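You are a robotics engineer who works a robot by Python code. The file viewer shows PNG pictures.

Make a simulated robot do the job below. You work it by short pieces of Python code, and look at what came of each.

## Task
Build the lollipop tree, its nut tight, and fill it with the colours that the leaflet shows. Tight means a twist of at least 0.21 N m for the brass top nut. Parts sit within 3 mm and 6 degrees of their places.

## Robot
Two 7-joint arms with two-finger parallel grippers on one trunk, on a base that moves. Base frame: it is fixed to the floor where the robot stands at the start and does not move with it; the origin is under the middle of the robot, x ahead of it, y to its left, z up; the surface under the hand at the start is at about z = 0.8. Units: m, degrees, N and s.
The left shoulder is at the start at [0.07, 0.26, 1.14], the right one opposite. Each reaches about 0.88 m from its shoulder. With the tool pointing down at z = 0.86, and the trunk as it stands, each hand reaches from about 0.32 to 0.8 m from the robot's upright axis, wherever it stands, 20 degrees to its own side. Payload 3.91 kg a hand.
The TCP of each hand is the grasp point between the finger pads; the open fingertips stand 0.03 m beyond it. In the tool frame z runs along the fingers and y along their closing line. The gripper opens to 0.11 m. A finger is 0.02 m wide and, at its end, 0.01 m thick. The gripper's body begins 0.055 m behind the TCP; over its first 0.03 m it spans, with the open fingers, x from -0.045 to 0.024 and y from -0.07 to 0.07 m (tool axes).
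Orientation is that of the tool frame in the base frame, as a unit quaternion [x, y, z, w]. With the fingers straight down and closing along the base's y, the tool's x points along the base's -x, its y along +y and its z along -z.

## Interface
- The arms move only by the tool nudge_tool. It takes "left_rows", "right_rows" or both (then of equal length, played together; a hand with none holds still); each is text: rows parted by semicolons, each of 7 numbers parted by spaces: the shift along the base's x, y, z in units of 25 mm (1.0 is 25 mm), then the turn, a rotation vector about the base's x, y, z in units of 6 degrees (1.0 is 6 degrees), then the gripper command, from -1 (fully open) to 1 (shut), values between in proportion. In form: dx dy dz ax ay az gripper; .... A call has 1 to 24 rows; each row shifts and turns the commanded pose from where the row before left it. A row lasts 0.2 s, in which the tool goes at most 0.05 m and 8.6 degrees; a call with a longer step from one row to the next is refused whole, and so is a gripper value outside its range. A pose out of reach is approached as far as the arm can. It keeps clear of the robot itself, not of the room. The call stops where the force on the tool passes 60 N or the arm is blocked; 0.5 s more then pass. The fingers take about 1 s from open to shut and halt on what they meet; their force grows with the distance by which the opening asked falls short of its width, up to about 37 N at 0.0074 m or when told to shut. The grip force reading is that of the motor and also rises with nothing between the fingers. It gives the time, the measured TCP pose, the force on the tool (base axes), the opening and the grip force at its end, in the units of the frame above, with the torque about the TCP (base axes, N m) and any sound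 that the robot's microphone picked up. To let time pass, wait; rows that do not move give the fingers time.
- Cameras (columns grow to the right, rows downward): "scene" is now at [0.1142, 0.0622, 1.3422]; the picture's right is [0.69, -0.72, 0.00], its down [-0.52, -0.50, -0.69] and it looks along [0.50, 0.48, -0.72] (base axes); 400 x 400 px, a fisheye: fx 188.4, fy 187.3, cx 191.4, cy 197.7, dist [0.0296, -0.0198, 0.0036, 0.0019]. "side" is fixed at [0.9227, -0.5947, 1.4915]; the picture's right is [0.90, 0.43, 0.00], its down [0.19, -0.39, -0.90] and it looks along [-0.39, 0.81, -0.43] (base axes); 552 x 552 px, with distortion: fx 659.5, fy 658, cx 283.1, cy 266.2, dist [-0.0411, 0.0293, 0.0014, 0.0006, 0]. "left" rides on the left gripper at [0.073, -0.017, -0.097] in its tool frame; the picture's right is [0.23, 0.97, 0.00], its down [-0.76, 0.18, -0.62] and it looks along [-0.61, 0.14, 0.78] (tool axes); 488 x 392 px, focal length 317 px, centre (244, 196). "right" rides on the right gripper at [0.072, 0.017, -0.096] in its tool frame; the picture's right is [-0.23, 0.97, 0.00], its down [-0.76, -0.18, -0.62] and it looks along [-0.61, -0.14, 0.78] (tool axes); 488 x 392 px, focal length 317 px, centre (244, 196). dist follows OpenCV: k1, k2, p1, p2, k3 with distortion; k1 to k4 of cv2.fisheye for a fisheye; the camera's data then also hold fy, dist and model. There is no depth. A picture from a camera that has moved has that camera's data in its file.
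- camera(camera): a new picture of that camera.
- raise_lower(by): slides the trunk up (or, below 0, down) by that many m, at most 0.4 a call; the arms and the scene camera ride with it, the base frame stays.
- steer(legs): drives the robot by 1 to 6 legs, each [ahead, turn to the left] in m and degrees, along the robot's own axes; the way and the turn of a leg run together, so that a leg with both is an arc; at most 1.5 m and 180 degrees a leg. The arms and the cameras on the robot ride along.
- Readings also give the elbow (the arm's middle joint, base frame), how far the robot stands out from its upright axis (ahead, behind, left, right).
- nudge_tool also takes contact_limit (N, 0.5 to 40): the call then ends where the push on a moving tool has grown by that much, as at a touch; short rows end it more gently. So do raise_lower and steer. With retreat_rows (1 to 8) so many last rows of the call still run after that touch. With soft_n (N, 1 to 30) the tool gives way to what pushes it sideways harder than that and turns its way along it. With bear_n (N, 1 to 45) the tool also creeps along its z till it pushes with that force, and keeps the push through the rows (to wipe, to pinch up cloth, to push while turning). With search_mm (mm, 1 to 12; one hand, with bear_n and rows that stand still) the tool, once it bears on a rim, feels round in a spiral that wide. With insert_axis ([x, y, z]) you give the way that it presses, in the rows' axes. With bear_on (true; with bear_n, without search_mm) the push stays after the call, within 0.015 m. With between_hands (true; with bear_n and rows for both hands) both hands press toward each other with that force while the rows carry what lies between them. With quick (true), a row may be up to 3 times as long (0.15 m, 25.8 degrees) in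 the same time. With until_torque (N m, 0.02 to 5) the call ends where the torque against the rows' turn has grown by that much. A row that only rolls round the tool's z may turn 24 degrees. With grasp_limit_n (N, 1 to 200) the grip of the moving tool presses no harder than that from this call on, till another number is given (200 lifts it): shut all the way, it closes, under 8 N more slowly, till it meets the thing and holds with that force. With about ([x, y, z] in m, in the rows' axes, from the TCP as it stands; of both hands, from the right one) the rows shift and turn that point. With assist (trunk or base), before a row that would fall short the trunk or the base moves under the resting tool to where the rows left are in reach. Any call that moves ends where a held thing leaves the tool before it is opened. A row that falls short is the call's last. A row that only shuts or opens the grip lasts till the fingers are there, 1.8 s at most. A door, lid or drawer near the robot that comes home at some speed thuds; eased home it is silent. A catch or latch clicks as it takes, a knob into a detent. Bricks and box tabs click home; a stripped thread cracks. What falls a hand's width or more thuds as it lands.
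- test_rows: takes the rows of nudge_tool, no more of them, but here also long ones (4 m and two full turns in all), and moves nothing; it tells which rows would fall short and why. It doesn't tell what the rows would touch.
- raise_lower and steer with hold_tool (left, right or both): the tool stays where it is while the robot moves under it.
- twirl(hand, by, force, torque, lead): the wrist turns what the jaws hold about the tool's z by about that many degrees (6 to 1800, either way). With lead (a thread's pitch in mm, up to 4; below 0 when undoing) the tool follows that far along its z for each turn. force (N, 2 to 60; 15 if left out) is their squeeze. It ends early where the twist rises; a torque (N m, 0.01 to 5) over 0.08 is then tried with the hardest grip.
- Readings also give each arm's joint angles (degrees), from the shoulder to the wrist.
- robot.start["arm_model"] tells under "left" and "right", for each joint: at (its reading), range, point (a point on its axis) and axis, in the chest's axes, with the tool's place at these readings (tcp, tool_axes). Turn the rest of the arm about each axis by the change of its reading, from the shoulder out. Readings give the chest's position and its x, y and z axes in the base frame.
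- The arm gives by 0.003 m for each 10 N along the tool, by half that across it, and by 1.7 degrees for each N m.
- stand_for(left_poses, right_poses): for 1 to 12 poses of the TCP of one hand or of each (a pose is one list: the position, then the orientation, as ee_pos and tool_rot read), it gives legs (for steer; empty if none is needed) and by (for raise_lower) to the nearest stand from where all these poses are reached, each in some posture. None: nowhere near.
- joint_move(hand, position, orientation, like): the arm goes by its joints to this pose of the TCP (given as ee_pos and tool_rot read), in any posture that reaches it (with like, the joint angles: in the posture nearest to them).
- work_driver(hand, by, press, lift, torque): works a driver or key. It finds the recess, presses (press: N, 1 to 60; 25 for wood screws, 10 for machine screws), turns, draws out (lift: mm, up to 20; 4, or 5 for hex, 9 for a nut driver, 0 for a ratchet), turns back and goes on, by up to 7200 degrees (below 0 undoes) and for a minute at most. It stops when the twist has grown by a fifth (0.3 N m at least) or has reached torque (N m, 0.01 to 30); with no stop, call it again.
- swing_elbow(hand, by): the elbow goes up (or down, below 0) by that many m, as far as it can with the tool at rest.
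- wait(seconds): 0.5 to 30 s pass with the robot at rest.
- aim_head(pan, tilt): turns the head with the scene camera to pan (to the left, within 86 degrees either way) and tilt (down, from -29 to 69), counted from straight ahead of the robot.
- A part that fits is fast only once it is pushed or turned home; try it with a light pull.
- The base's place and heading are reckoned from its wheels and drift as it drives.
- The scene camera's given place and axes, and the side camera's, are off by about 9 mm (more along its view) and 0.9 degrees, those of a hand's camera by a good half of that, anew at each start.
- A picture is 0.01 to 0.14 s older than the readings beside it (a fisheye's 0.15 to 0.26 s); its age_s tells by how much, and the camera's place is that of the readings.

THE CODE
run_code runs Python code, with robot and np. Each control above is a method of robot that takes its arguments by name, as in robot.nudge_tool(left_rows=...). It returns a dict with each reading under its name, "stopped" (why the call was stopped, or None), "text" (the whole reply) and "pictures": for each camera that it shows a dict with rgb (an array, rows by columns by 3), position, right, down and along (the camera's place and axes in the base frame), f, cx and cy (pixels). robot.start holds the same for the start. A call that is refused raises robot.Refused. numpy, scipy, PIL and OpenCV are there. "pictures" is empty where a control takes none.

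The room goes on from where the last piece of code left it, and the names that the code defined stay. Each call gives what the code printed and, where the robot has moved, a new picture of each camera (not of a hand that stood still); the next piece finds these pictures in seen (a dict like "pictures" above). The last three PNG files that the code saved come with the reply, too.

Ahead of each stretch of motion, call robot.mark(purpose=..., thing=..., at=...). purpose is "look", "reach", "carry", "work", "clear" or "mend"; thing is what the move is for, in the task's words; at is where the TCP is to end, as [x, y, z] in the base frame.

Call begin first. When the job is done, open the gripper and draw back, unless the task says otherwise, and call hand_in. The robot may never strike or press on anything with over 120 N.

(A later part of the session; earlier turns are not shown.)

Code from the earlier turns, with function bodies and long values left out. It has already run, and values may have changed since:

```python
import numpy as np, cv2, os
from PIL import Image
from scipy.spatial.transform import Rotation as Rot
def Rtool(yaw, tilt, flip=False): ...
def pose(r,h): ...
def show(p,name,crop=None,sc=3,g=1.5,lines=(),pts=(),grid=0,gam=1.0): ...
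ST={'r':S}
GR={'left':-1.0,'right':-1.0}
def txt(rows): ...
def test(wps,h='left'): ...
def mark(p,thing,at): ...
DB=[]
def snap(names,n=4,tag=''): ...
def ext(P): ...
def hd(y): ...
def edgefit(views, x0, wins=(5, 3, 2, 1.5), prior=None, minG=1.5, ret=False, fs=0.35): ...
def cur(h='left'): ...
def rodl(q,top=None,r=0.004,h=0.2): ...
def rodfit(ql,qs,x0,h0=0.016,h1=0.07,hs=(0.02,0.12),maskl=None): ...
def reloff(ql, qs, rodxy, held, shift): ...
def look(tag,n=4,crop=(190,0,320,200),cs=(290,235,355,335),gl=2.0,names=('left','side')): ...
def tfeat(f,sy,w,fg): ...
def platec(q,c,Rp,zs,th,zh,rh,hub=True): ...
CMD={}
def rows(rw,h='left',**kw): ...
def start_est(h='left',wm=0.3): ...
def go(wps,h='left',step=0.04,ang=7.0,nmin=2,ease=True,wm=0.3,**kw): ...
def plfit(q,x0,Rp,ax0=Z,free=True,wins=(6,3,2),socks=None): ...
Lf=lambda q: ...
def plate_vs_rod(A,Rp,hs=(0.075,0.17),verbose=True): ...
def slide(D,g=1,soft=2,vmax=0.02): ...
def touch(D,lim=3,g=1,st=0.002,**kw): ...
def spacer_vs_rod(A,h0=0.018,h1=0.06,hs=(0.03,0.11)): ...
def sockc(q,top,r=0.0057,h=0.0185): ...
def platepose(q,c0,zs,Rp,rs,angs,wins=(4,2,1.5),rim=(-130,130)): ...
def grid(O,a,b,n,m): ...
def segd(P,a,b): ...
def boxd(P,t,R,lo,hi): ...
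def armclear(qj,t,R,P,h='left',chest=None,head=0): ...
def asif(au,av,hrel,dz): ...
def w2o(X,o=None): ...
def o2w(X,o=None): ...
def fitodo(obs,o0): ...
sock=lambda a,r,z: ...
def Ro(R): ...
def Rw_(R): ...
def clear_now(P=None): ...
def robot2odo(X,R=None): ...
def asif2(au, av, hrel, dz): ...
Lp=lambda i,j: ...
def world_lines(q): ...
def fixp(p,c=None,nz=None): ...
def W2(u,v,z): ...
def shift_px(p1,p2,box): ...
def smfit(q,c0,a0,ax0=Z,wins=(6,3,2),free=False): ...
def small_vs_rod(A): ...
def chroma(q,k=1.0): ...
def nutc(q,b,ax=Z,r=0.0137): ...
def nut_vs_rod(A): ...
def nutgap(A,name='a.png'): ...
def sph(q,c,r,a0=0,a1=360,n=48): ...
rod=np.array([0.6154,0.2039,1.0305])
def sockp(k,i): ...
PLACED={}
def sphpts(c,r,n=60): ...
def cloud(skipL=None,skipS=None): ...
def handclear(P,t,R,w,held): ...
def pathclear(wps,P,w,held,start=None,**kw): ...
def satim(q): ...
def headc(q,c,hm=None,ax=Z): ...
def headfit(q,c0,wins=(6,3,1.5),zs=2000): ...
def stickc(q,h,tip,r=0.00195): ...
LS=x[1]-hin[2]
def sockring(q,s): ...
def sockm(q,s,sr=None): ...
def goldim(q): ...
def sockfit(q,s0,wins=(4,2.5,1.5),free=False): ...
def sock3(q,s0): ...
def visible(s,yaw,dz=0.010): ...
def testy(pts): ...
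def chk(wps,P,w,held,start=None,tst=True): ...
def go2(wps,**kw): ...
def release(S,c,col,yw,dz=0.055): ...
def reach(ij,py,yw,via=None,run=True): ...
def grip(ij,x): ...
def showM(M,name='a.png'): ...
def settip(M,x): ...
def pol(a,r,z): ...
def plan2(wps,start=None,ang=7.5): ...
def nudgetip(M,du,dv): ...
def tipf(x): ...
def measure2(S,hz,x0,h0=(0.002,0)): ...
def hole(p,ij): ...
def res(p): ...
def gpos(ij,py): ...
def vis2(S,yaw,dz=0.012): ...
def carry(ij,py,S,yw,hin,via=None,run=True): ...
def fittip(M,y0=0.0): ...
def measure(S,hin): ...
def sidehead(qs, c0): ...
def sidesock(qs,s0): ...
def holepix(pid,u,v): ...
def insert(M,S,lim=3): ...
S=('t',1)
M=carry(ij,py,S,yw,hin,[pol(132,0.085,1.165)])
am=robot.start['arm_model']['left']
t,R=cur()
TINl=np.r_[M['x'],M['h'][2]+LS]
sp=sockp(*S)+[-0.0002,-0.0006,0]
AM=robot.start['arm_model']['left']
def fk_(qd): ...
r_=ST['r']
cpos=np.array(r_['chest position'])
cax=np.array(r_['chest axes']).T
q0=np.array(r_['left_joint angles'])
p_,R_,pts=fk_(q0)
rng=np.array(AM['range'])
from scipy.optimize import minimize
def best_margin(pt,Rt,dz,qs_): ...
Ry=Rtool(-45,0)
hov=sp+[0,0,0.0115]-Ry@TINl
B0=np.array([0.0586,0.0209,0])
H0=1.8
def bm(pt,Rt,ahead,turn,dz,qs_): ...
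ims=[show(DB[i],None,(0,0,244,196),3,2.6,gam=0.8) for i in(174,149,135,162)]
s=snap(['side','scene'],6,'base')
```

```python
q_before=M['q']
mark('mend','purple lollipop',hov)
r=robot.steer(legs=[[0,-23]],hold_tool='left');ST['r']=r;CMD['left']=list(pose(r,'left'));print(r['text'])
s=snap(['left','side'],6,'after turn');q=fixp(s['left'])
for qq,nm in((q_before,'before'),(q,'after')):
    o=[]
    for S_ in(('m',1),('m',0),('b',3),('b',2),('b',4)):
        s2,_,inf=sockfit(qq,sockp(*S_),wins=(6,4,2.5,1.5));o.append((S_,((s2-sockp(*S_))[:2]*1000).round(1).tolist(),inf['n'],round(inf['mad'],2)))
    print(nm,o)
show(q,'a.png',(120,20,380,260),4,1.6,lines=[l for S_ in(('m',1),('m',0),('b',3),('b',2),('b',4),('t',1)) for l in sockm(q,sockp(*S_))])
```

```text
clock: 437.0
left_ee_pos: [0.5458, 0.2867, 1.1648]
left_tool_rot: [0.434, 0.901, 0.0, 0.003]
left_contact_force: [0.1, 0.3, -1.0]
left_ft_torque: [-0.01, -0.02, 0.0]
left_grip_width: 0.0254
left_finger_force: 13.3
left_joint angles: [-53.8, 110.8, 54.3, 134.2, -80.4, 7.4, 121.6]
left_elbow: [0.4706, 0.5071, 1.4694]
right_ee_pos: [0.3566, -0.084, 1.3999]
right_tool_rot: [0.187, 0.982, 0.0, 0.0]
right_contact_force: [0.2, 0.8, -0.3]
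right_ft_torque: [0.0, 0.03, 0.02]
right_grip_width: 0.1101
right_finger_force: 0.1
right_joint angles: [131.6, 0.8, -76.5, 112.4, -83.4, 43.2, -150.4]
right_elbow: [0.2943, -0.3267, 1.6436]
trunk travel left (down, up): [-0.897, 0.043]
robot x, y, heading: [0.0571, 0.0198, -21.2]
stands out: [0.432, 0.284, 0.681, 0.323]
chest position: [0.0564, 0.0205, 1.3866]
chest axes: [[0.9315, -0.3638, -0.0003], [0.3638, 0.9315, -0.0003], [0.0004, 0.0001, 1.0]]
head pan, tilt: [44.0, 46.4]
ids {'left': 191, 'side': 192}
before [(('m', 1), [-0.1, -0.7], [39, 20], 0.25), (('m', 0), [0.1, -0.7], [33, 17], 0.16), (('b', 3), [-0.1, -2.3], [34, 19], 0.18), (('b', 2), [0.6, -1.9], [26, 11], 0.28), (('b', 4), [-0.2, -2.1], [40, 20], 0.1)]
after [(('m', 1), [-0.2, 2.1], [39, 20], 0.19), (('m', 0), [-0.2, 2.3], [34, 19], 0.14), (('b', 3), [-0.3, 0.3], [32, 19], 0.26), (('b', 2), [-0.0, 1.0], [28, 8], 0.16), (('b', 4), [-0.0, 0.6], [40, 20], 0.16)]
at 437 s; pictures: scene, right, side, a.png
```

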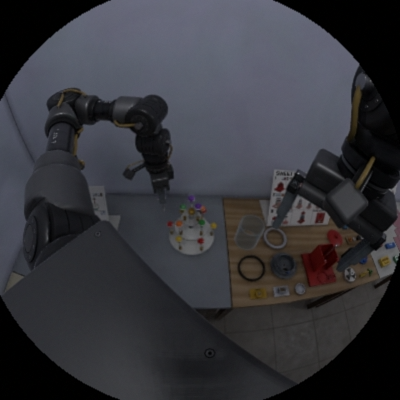

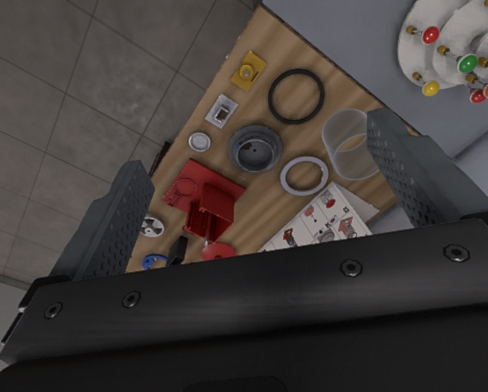

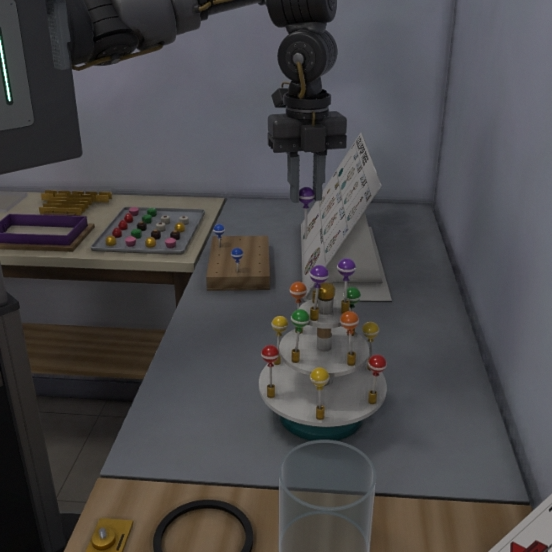

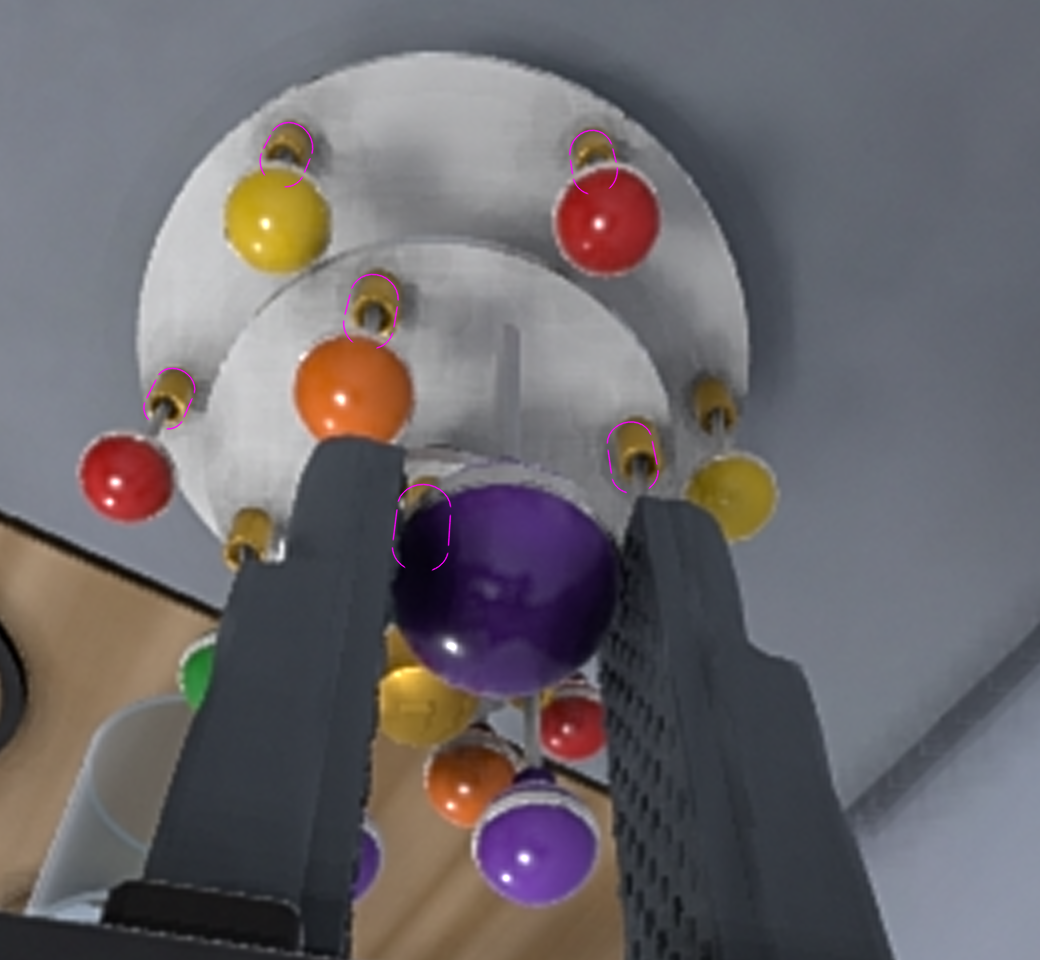

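```python
dsh=np.array([-0.0002,0.0028,0]);rod=np.array(rod,float);rod[:2]+=dsh[:2]
for k in PLACED: PLACED[k]=PLACED[k]+dsh
yw=-45;Ry=Rtool(yw,0);sp=sockp(*S)+[-0.0002,-0.0003,0];hov=sp+[0,0,0.0115]-Ry@TINl
path=[(hov+[-0.006,0.008,0.024],yw,0.028),(hov,yw,0.013)]
rw,_,_,_=plan2(path+[(hov-[0,0,0.033],yw,0.02),(hov+[0,0,0.04],yw,0.03)])
tt=robot.test_rows(left_rows=txt(rw.round(4)))['text'];print(tt)
d=chk(path,cloud(None,S),0.027,True)
print('seated clearance',handclear(cloud(None,S),hov-[0,0,0.03],Ry,0.036,False))
assert 'every row is in reach' in tt and d>0.005
mark('carry','purple lollipop',hov-[0,0,0.029]);go2(path)
M=measure(S,M['h'])
```

```text
every row is in reach
rows 5 clear per row mm [54, 40, 24, 17, 14]
every row is in reach
seated clearance 0.018293436142763513
t=438.6 left stop: None pos [0.5908 0.2252 1.1188] uv [ 0.6323 -0.0015] F [-0.8, -0.1, 0.1] T [-0.02, -0.01, -0.02] w 0.0254 gf 12.9 q [-55.6, 130.2, 35.5, 122.9, -56.5, 4.3, 130.1] el [0.5272, 0.4107, 1.5126] chest [0.0562, 0.0204, 1.3867]
    ["left joints allow a turn about the tool's z of: [300.0, -40.0]"]
    err mm [-0.4 -0.9  0. ] deg [ 0.15  0.06 -0.03]
ids {'left': 193}
head in tool [ 0.5 -0.3 21.3] [38] 0.18 width 0.0254
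socket-model [-1.7 -0.5  0. ] [40, 15] 0.31
   tip [-0.5  0.4] 39 0.14
   tip [-0.5  0.4] 38 0.16
   tip [-0.5  0.4] 38 0.17
   tip [-0.5  0.4] 37 0.14
   tip [-0.5  0.4] 37 0.16
   tip [-0.5  0.4] 37 0.17
tip in tool [-0.5  0.4] off [ -0.3   0.9 -11.6]
at 439 s; pictures: scene, left, side, a.png
```

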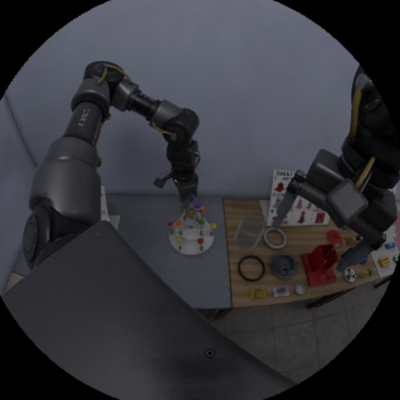

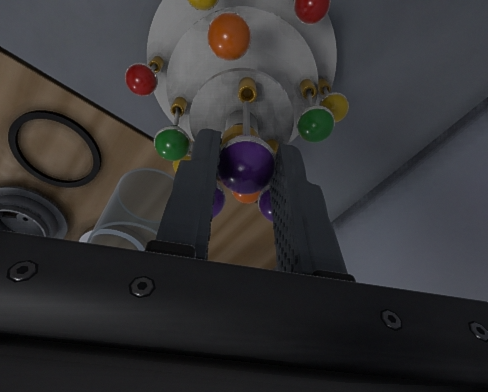

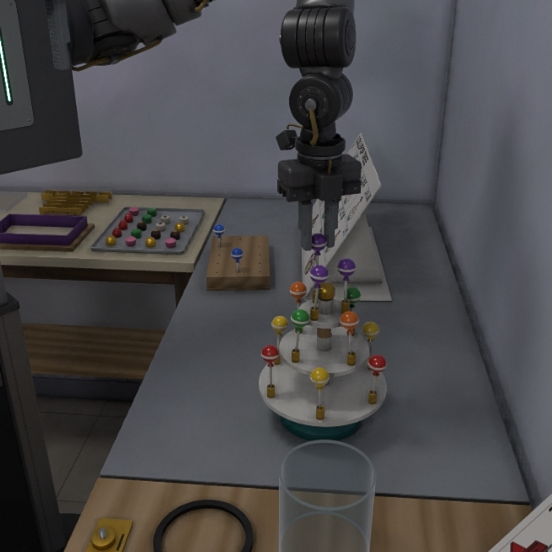

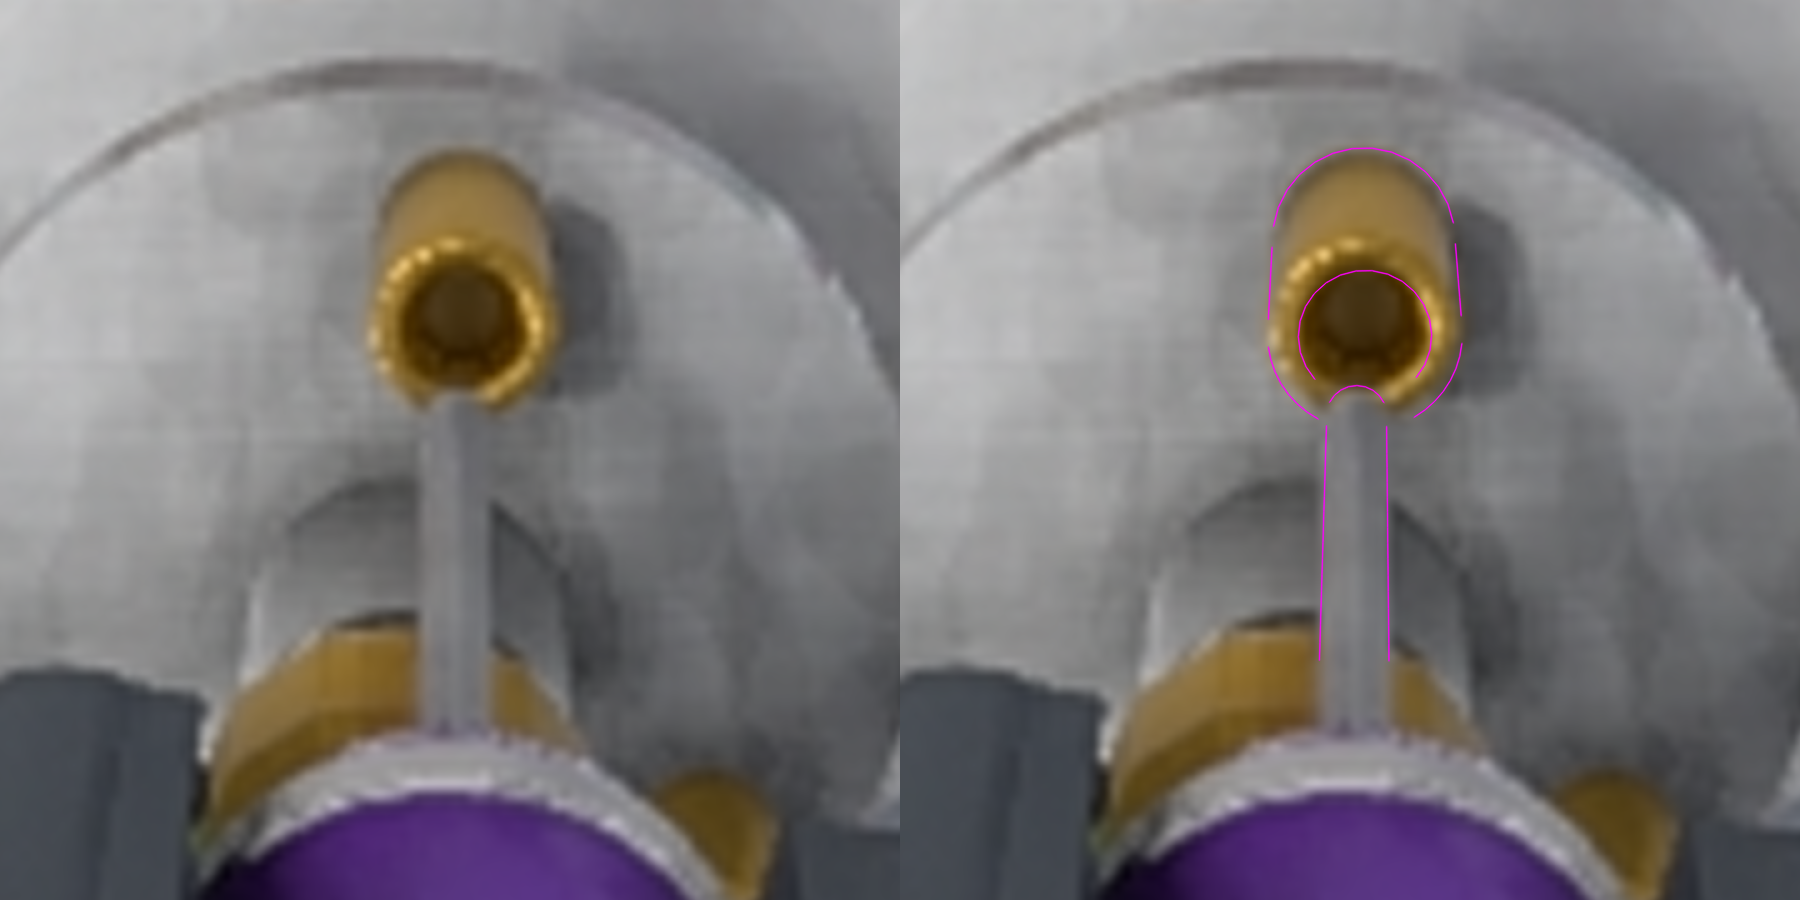

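```python
nudgetip(M,0,0.5)
dep,c=insert(M,S)
if 0.0150<dep<0.0205:
    t,R=cur();print(robot.test_rows(left_rows=txt([[0,0,0.8,0,0,0,1]]*4))['text'])
    release(S,c,'purple',yw,dz=0.06)
```

```text
tip in tool [-0.8  0.5] off [ -0.5   1.  -11.6]
err [-0.6 -1.2]
t=441.3 left stop: stopped in row 11 (left hand): the force on the tool changed by as much as was asked; the commanded pose now lies on the row's line, as far along as the tool got pos [0.5912 0.2268 1.0897] uv [ 0.6332 -0.0001] F [0.3, -0.6, 0.7] T [-0.03, 0.02, -0.01] w 0.0254 gf 13.0 q [-60.0, 130.4, 34.7, 121.7, -53.8, 0.9, 129.2] el [0.5351, 0.4086, 1.4965] chest [0.0566, 0.0206, 1.3866]
    ["left joints allow a turn about the tool's z of: [300.0, -40.0]", "stopped in row 11 (left hand): the force on the tool changed by as much as was asked; the commanded pose now lies on the row's line, as far along as the tool got"]
depth mm 17.5 tip-socket [1.1 0.7] None
ids {'left': 194}
head in tool [ 0.4 -0.8 21.3] head-socket [-0.6  0.6 56.2]
every row is in reach
t=443.3 left stop: None pos [0.5903 0.2267 1.1518] uv [0.6323 0.0001] F [0.7, -1.4, -0.1] T [0.01, -0.02, 0.05] w 0.0356 gf 0.0 q [-49.8, 130.1, 35.1, 124.5, -58.6, 8.4, 131.1] el [0.516, 0.4176, 1.5323] chest [0.0563, 0.0206, 1.3867]
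    ["left joints allow a turn about the tool's z of: [300.0, -40.0]"]
ids {'left': 195, 'side': 196}
head-socket after release [ 4.7 -1.1 56.2] [50] 0.22
at 443 s; pictures: scene, left, side, a.png, c.png, b.png
```

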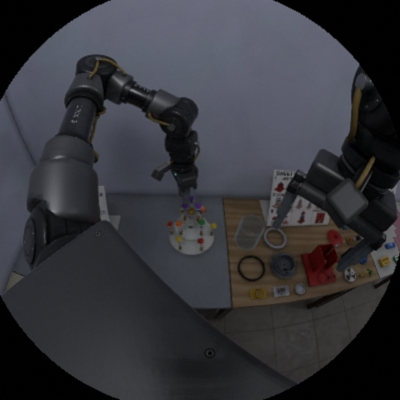

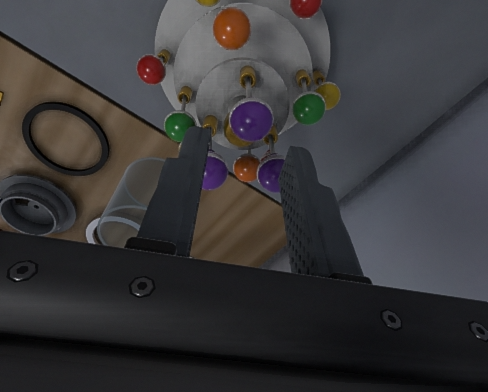

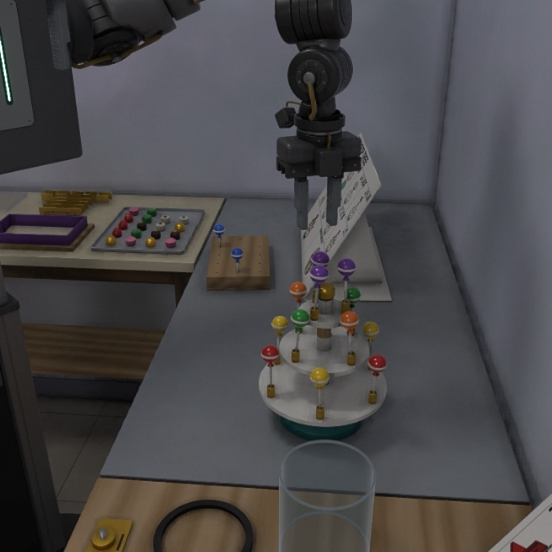

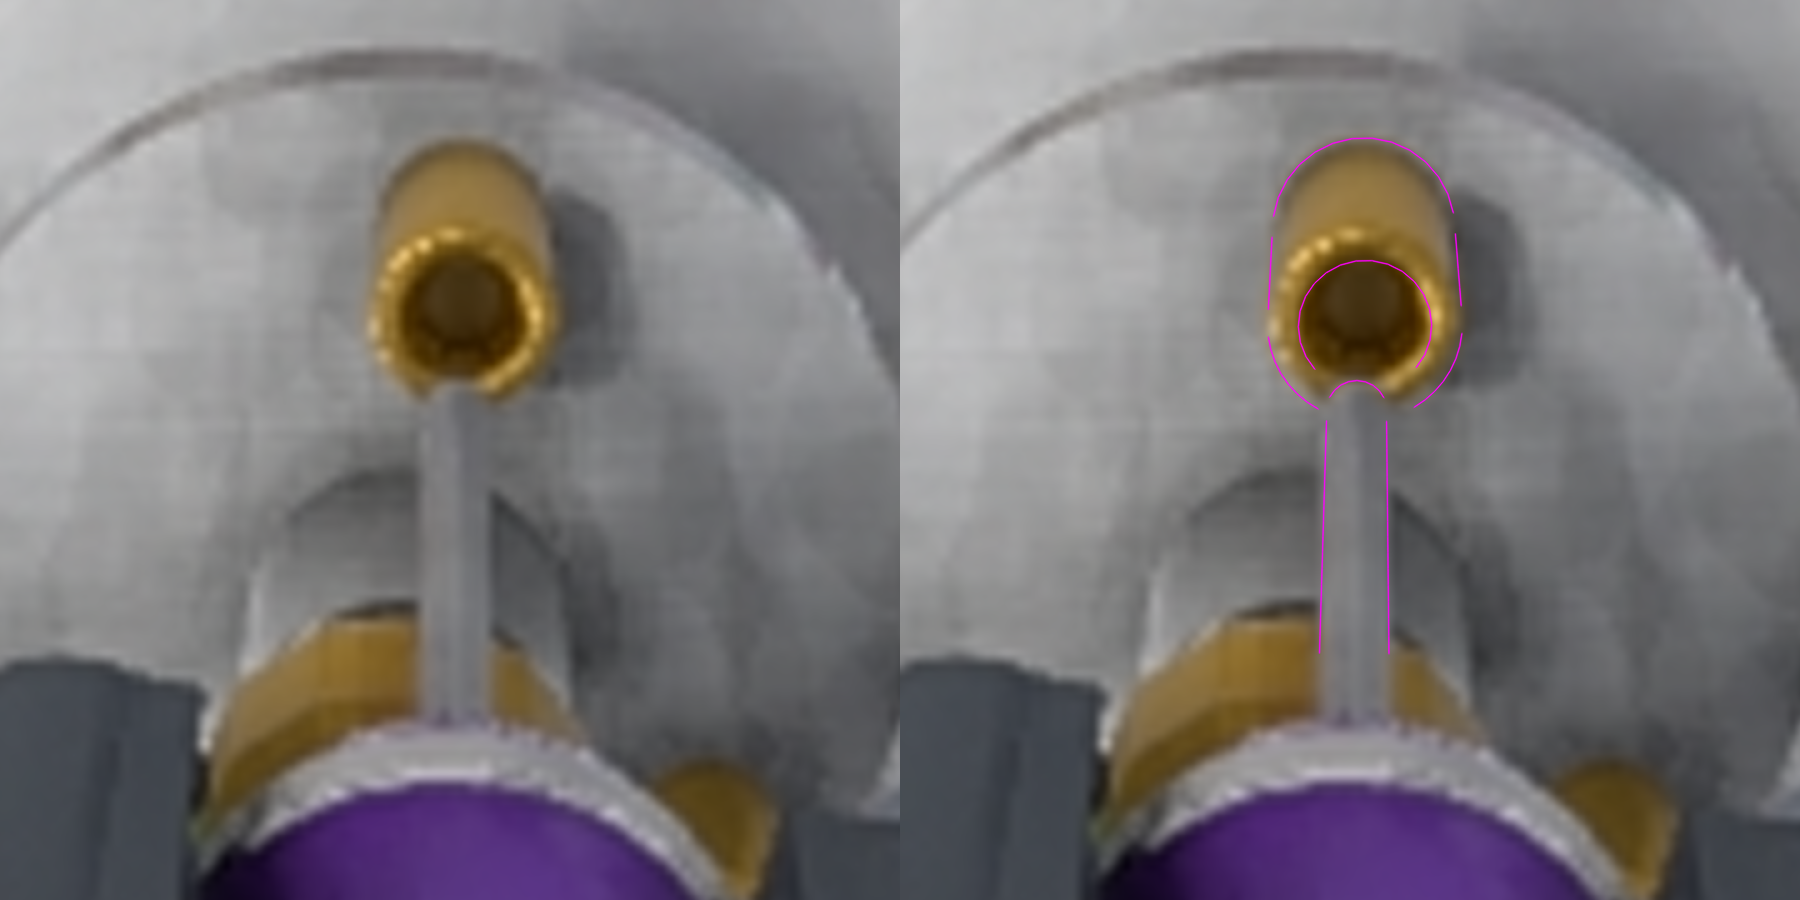

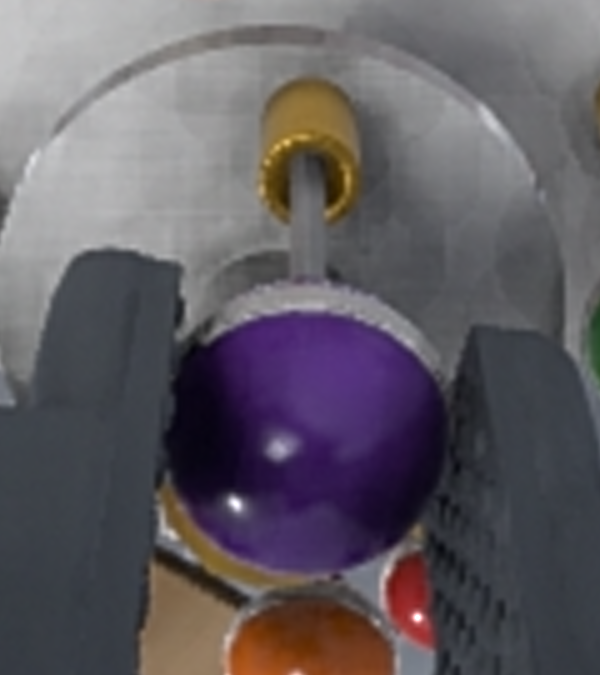

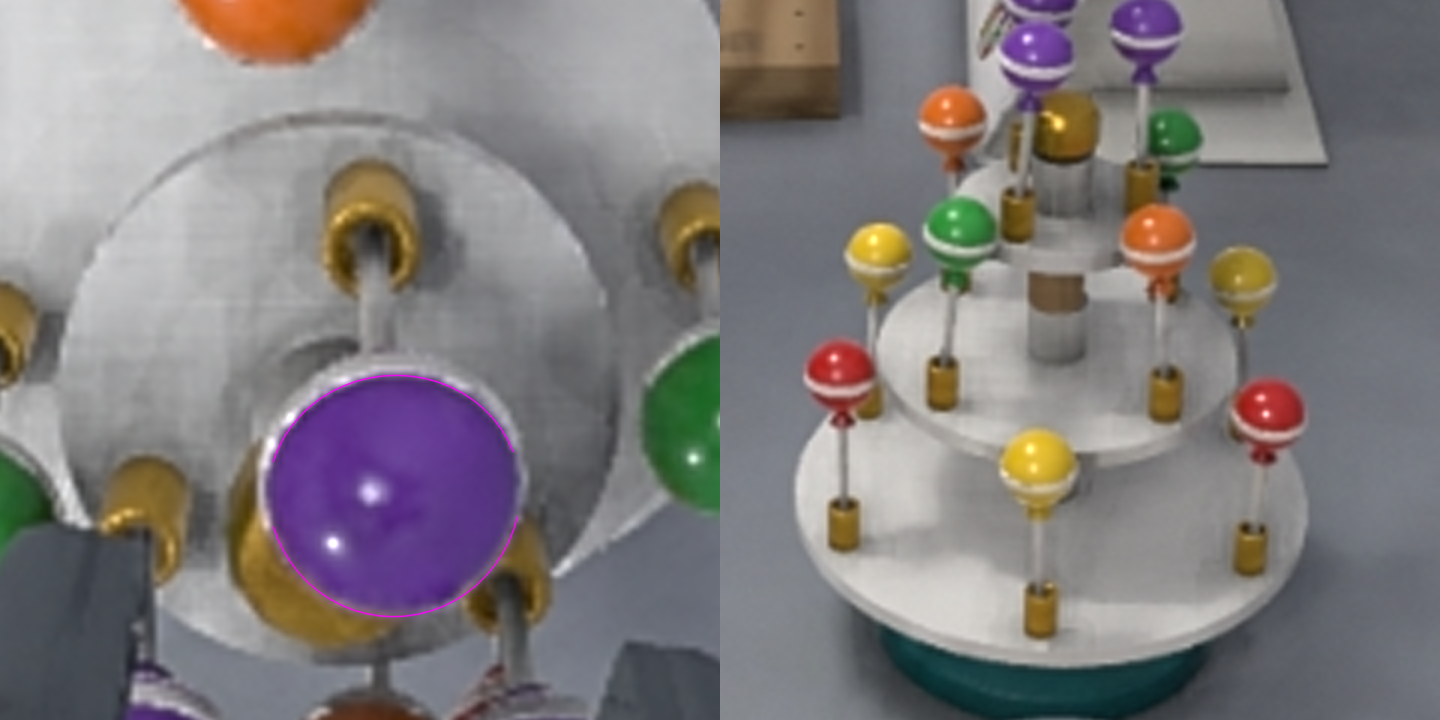

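```python
t,R=cur();end=np.array([0.525,0.29,1.215])
rw,st,X,Rs=plan2([(end,yw,0.028)]);rw[:,6]=np.linspace(GR['left'],-1,len(rw)+1)[1:]
tt=robot.test_rows(left_rows=txt(rw.round(4)))['text'];print(tt,len(rw))
assert 'every row is in reach' in tt
mark('clear','lollipop tree',end);CMD['left']=list(st);rows(rw)
s=snap(['left','side','scene','right'],10,'final');q=fixp(s['left'])
show(q,'a.png',(110,10,380,280),5,1.8)
show(s['side'],'b.png',(230,235,420,450),6,1.7)
print([(d['id'],d['name'],d['tag']) for d in DB if 'leaf' in d['tag']])
```

```text
every row is in reach 4
t=444.5 left stop: None pos [0.524  0.2894 1.215 ] uv [0.5929 0.0824] F [0.5, -0.8, 0.7] T [0.0, -0.02, 0.03] w 0.11 gf 0.1 q [-25.7, 118.7, 27.5, 138.9, -69.5, 15.4, 131.0] el [0.4372, 0.4999, 1.5471] chest [0.0562, 0.0199, 1.386]
    ["left joints allow a turn about the tool's z of: [300.0, -40.0]"]
ids {'left': 197, 'side': 198, 'scene': 199, 'right': 200}
[(4, 'left', 'leaflet'), (5, 'side', 'leaflet'), (6, 'scene', 'leaflet'), (54, 'left', 'behind leaflet'), (55, 'side', 'behind leaflet')]
at 445 s; pictures: scene, left, side, a.png, b.png
```

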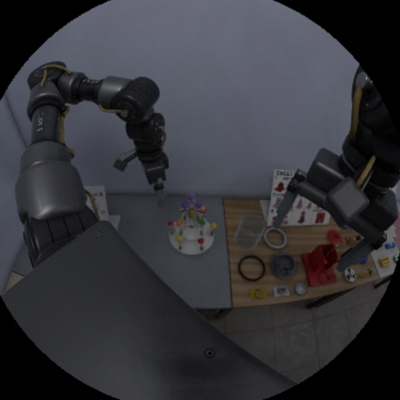

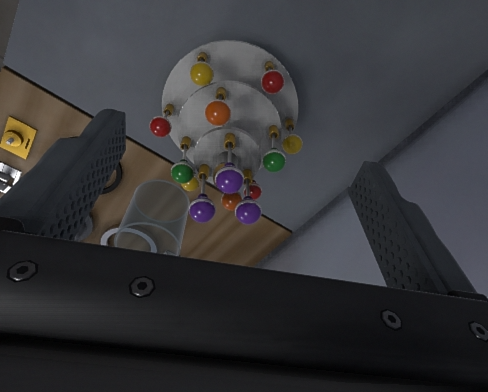

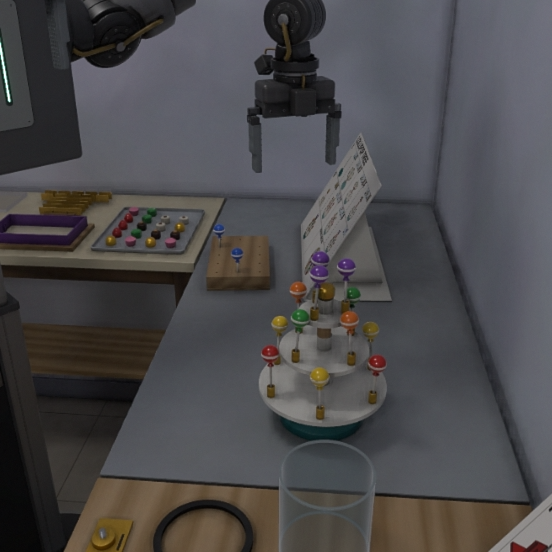

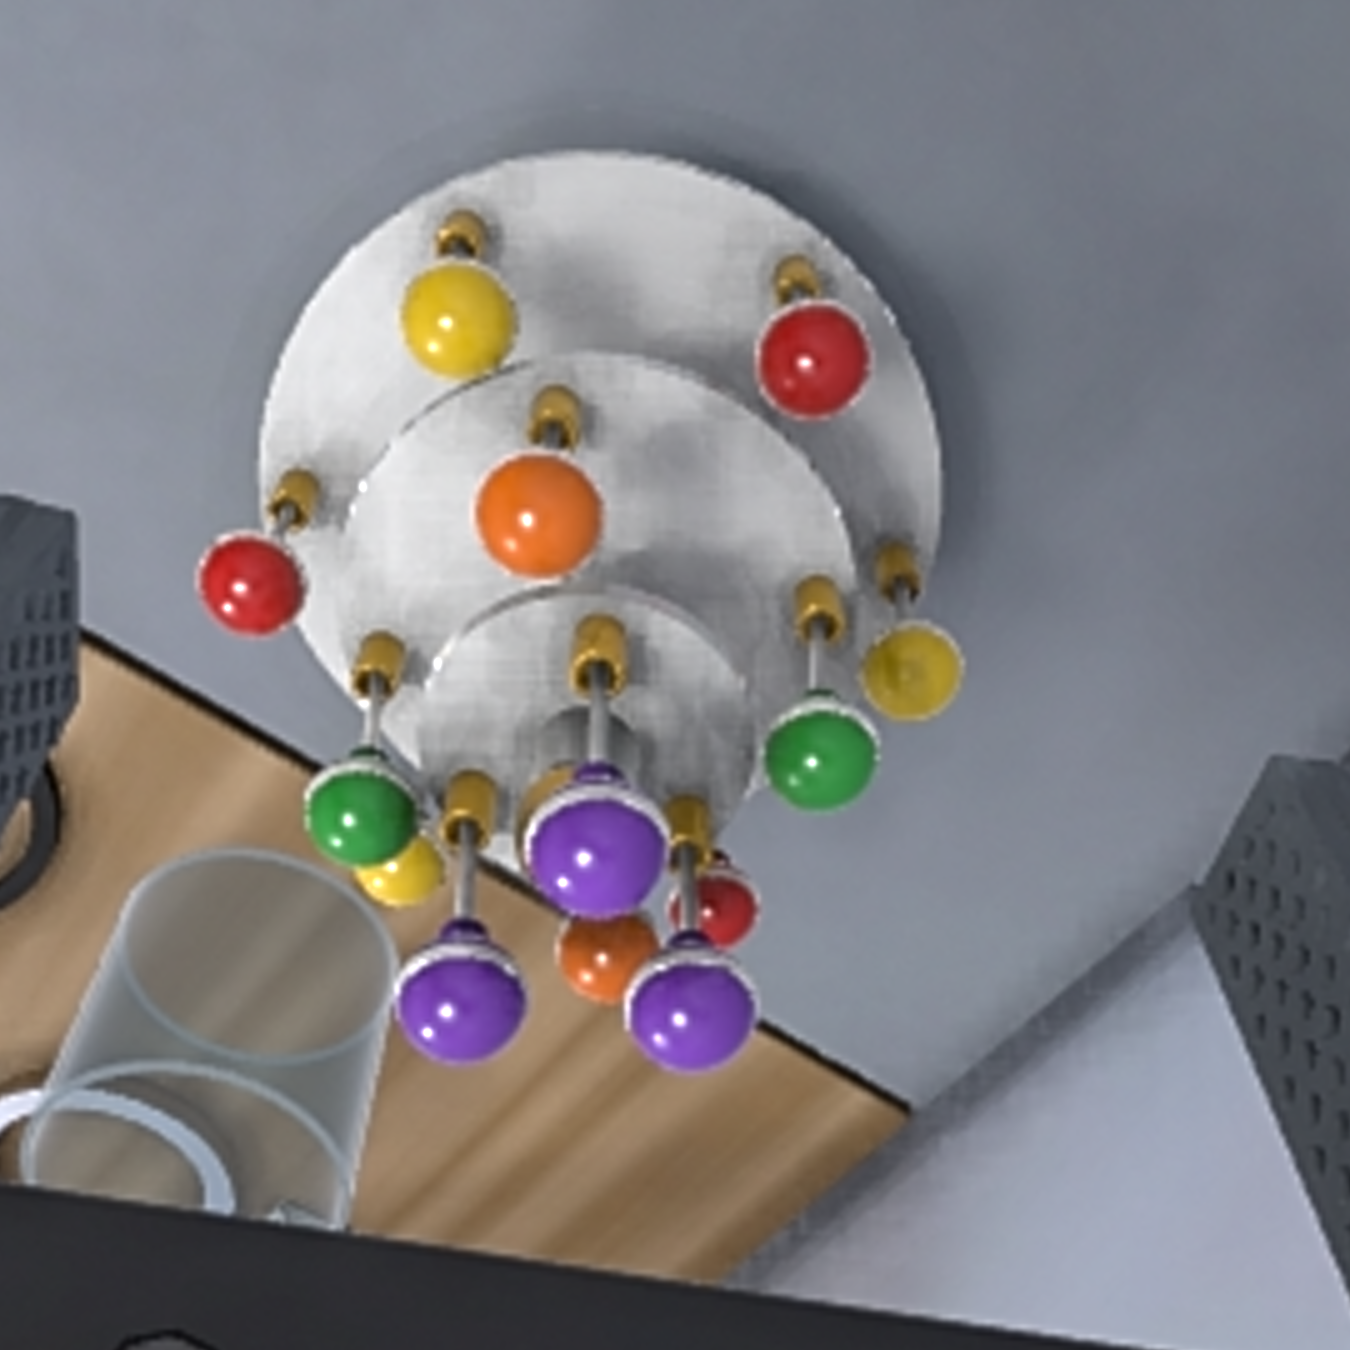

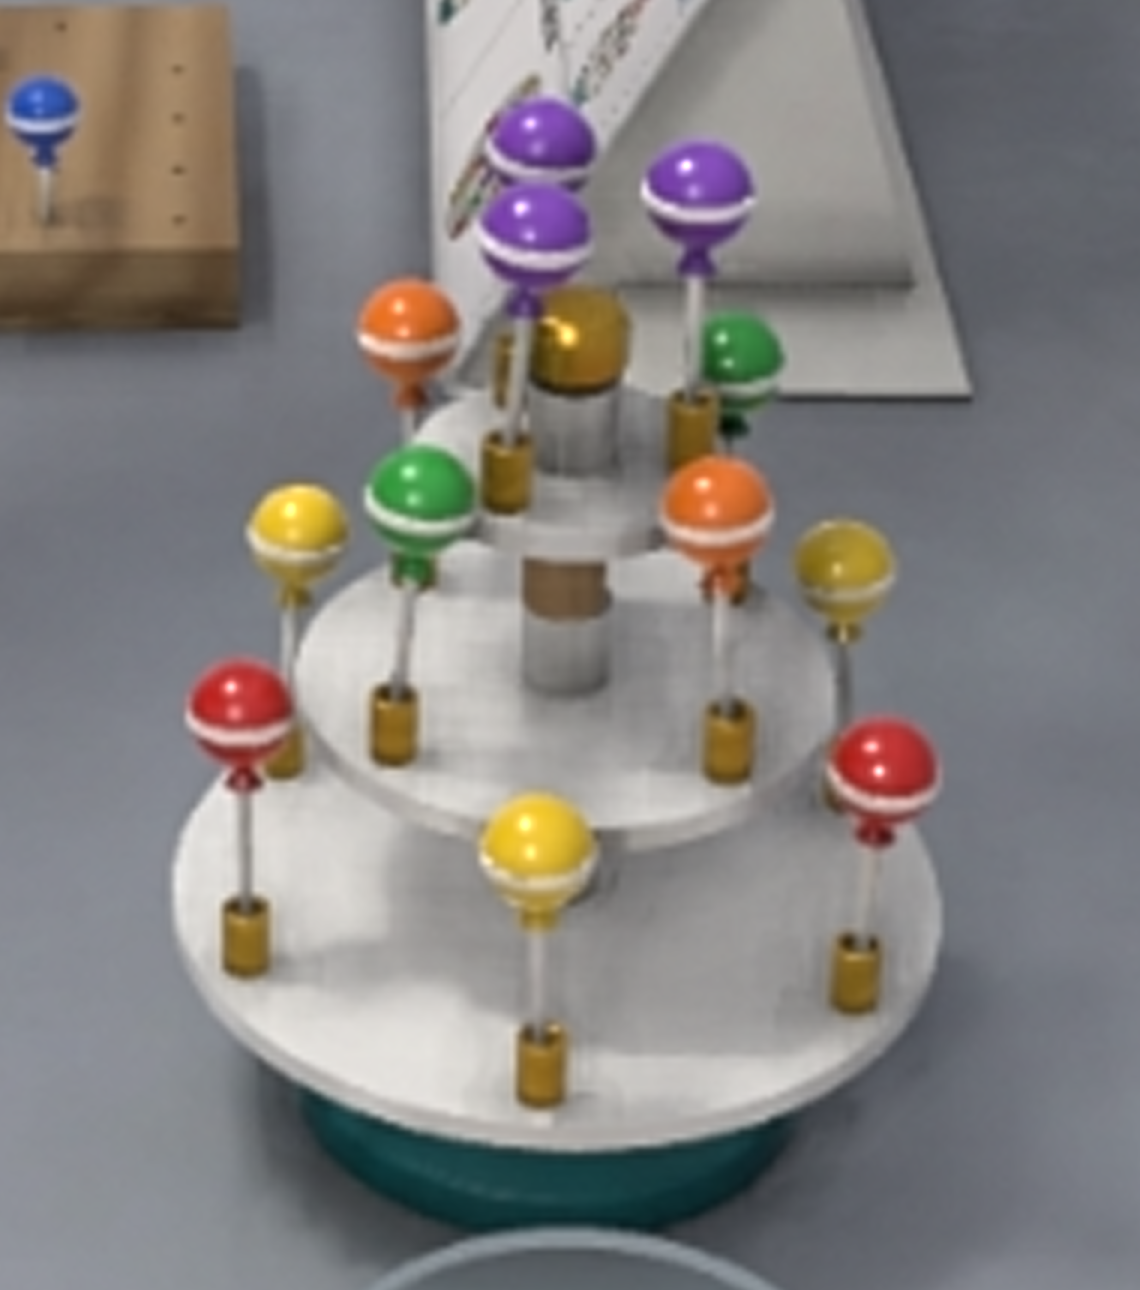

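```python
show(DB[4],'a.png',None,3,1.8)
sh=[]
for S_ in PLACED:
    s2,_,inf=sockfit(q,sockp(*S_),wins=(4,2.5,1.5))
    if inf['n'][0]>=34 and inf['mad']<0.3: sh.append(s2-sockp(*S_))
sh=np.median(sh,axis=0);print('shift',(sh*1000).round(1))
L=[]
for S_ in sorted(PLACED):
    sp=sockp(*S_)+sh;c0=np.r_[PLACED[S_][:2]+sh[:2],sp[2]+0.0563]
    x,inf=edgefit([(q,lambda x,q:[sph(q,np.r_[x[:2],c0[2]],x[2],-180,180,48)],None,1)],[*c0[:2],0.0133],wins=(4,2.5,1.5),prior=lambda x:(x[2]-0.0133)*3000)
    d=x[:2]-sp[:2];print(S_,(d*1000).round(1),'r',round(x[2]*1000,1),'lean deg',round(np.degrees(np.linalg.norm(d)/0.072),1),round(inf['mad'],2))
    L.append(sph(q,np.r_[x[:2],c0[2]],x[2],-180,180,48))
show(q,'b.png',(130,20,330,240),6,1.8,lines=L)
a=show(DB[94],None,(190,120,430,450),3,1.7);b=show(s['side'],None,(190,120,430,450),3,1.7);Image.fromarray(np.hstack([a,b])).save('c.png')
```

```text
shift [ 0.3 -1.4  0. ]
('b', 0) [ 6.3 -5. ] r 11.2 lean deg 6.4 0.41
('b', 1) [-4.2 -2.7] r 11.7 lean deg 4.0 0.22
('b', 2) [-2.5  0.3] r 12.2 lean deg 2.0 0.15
('b', 3) [2.8 4.5] r 13.1 lean deg 4.2 0.27
('b', 4) [-2.5  2.9] r 12.1 lean deg 3.1 0.24
('b', 5) [-4.5 -2.3] r 14.8 lean deg 4.0 0.35
('m', 0) [ 1.6 -5.7] r 11.7 lean deg 4.7 0.45
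('m', 1) [-3.7  3.2] r 12.5 lean deg 3.9 0.22
('m', 2) [6.6 1.7] r 11.7 lean deg 5.4 0.37
('m', 3) [-6.3 -0.4] r 12.0 lean deg 5.0 0.28
('t', 0) [-0.9  0.9] r 12.1 lean deg 1.0 0.47
('t', 1) [ 5.3 -1.9] r 12.8 lean deg 4.5 0.21
('t', 2) [4.9 2. ] r 12.3 lean deg 4.2 0.37
at 445 s; pictures: a.png, b.png, c.png
```

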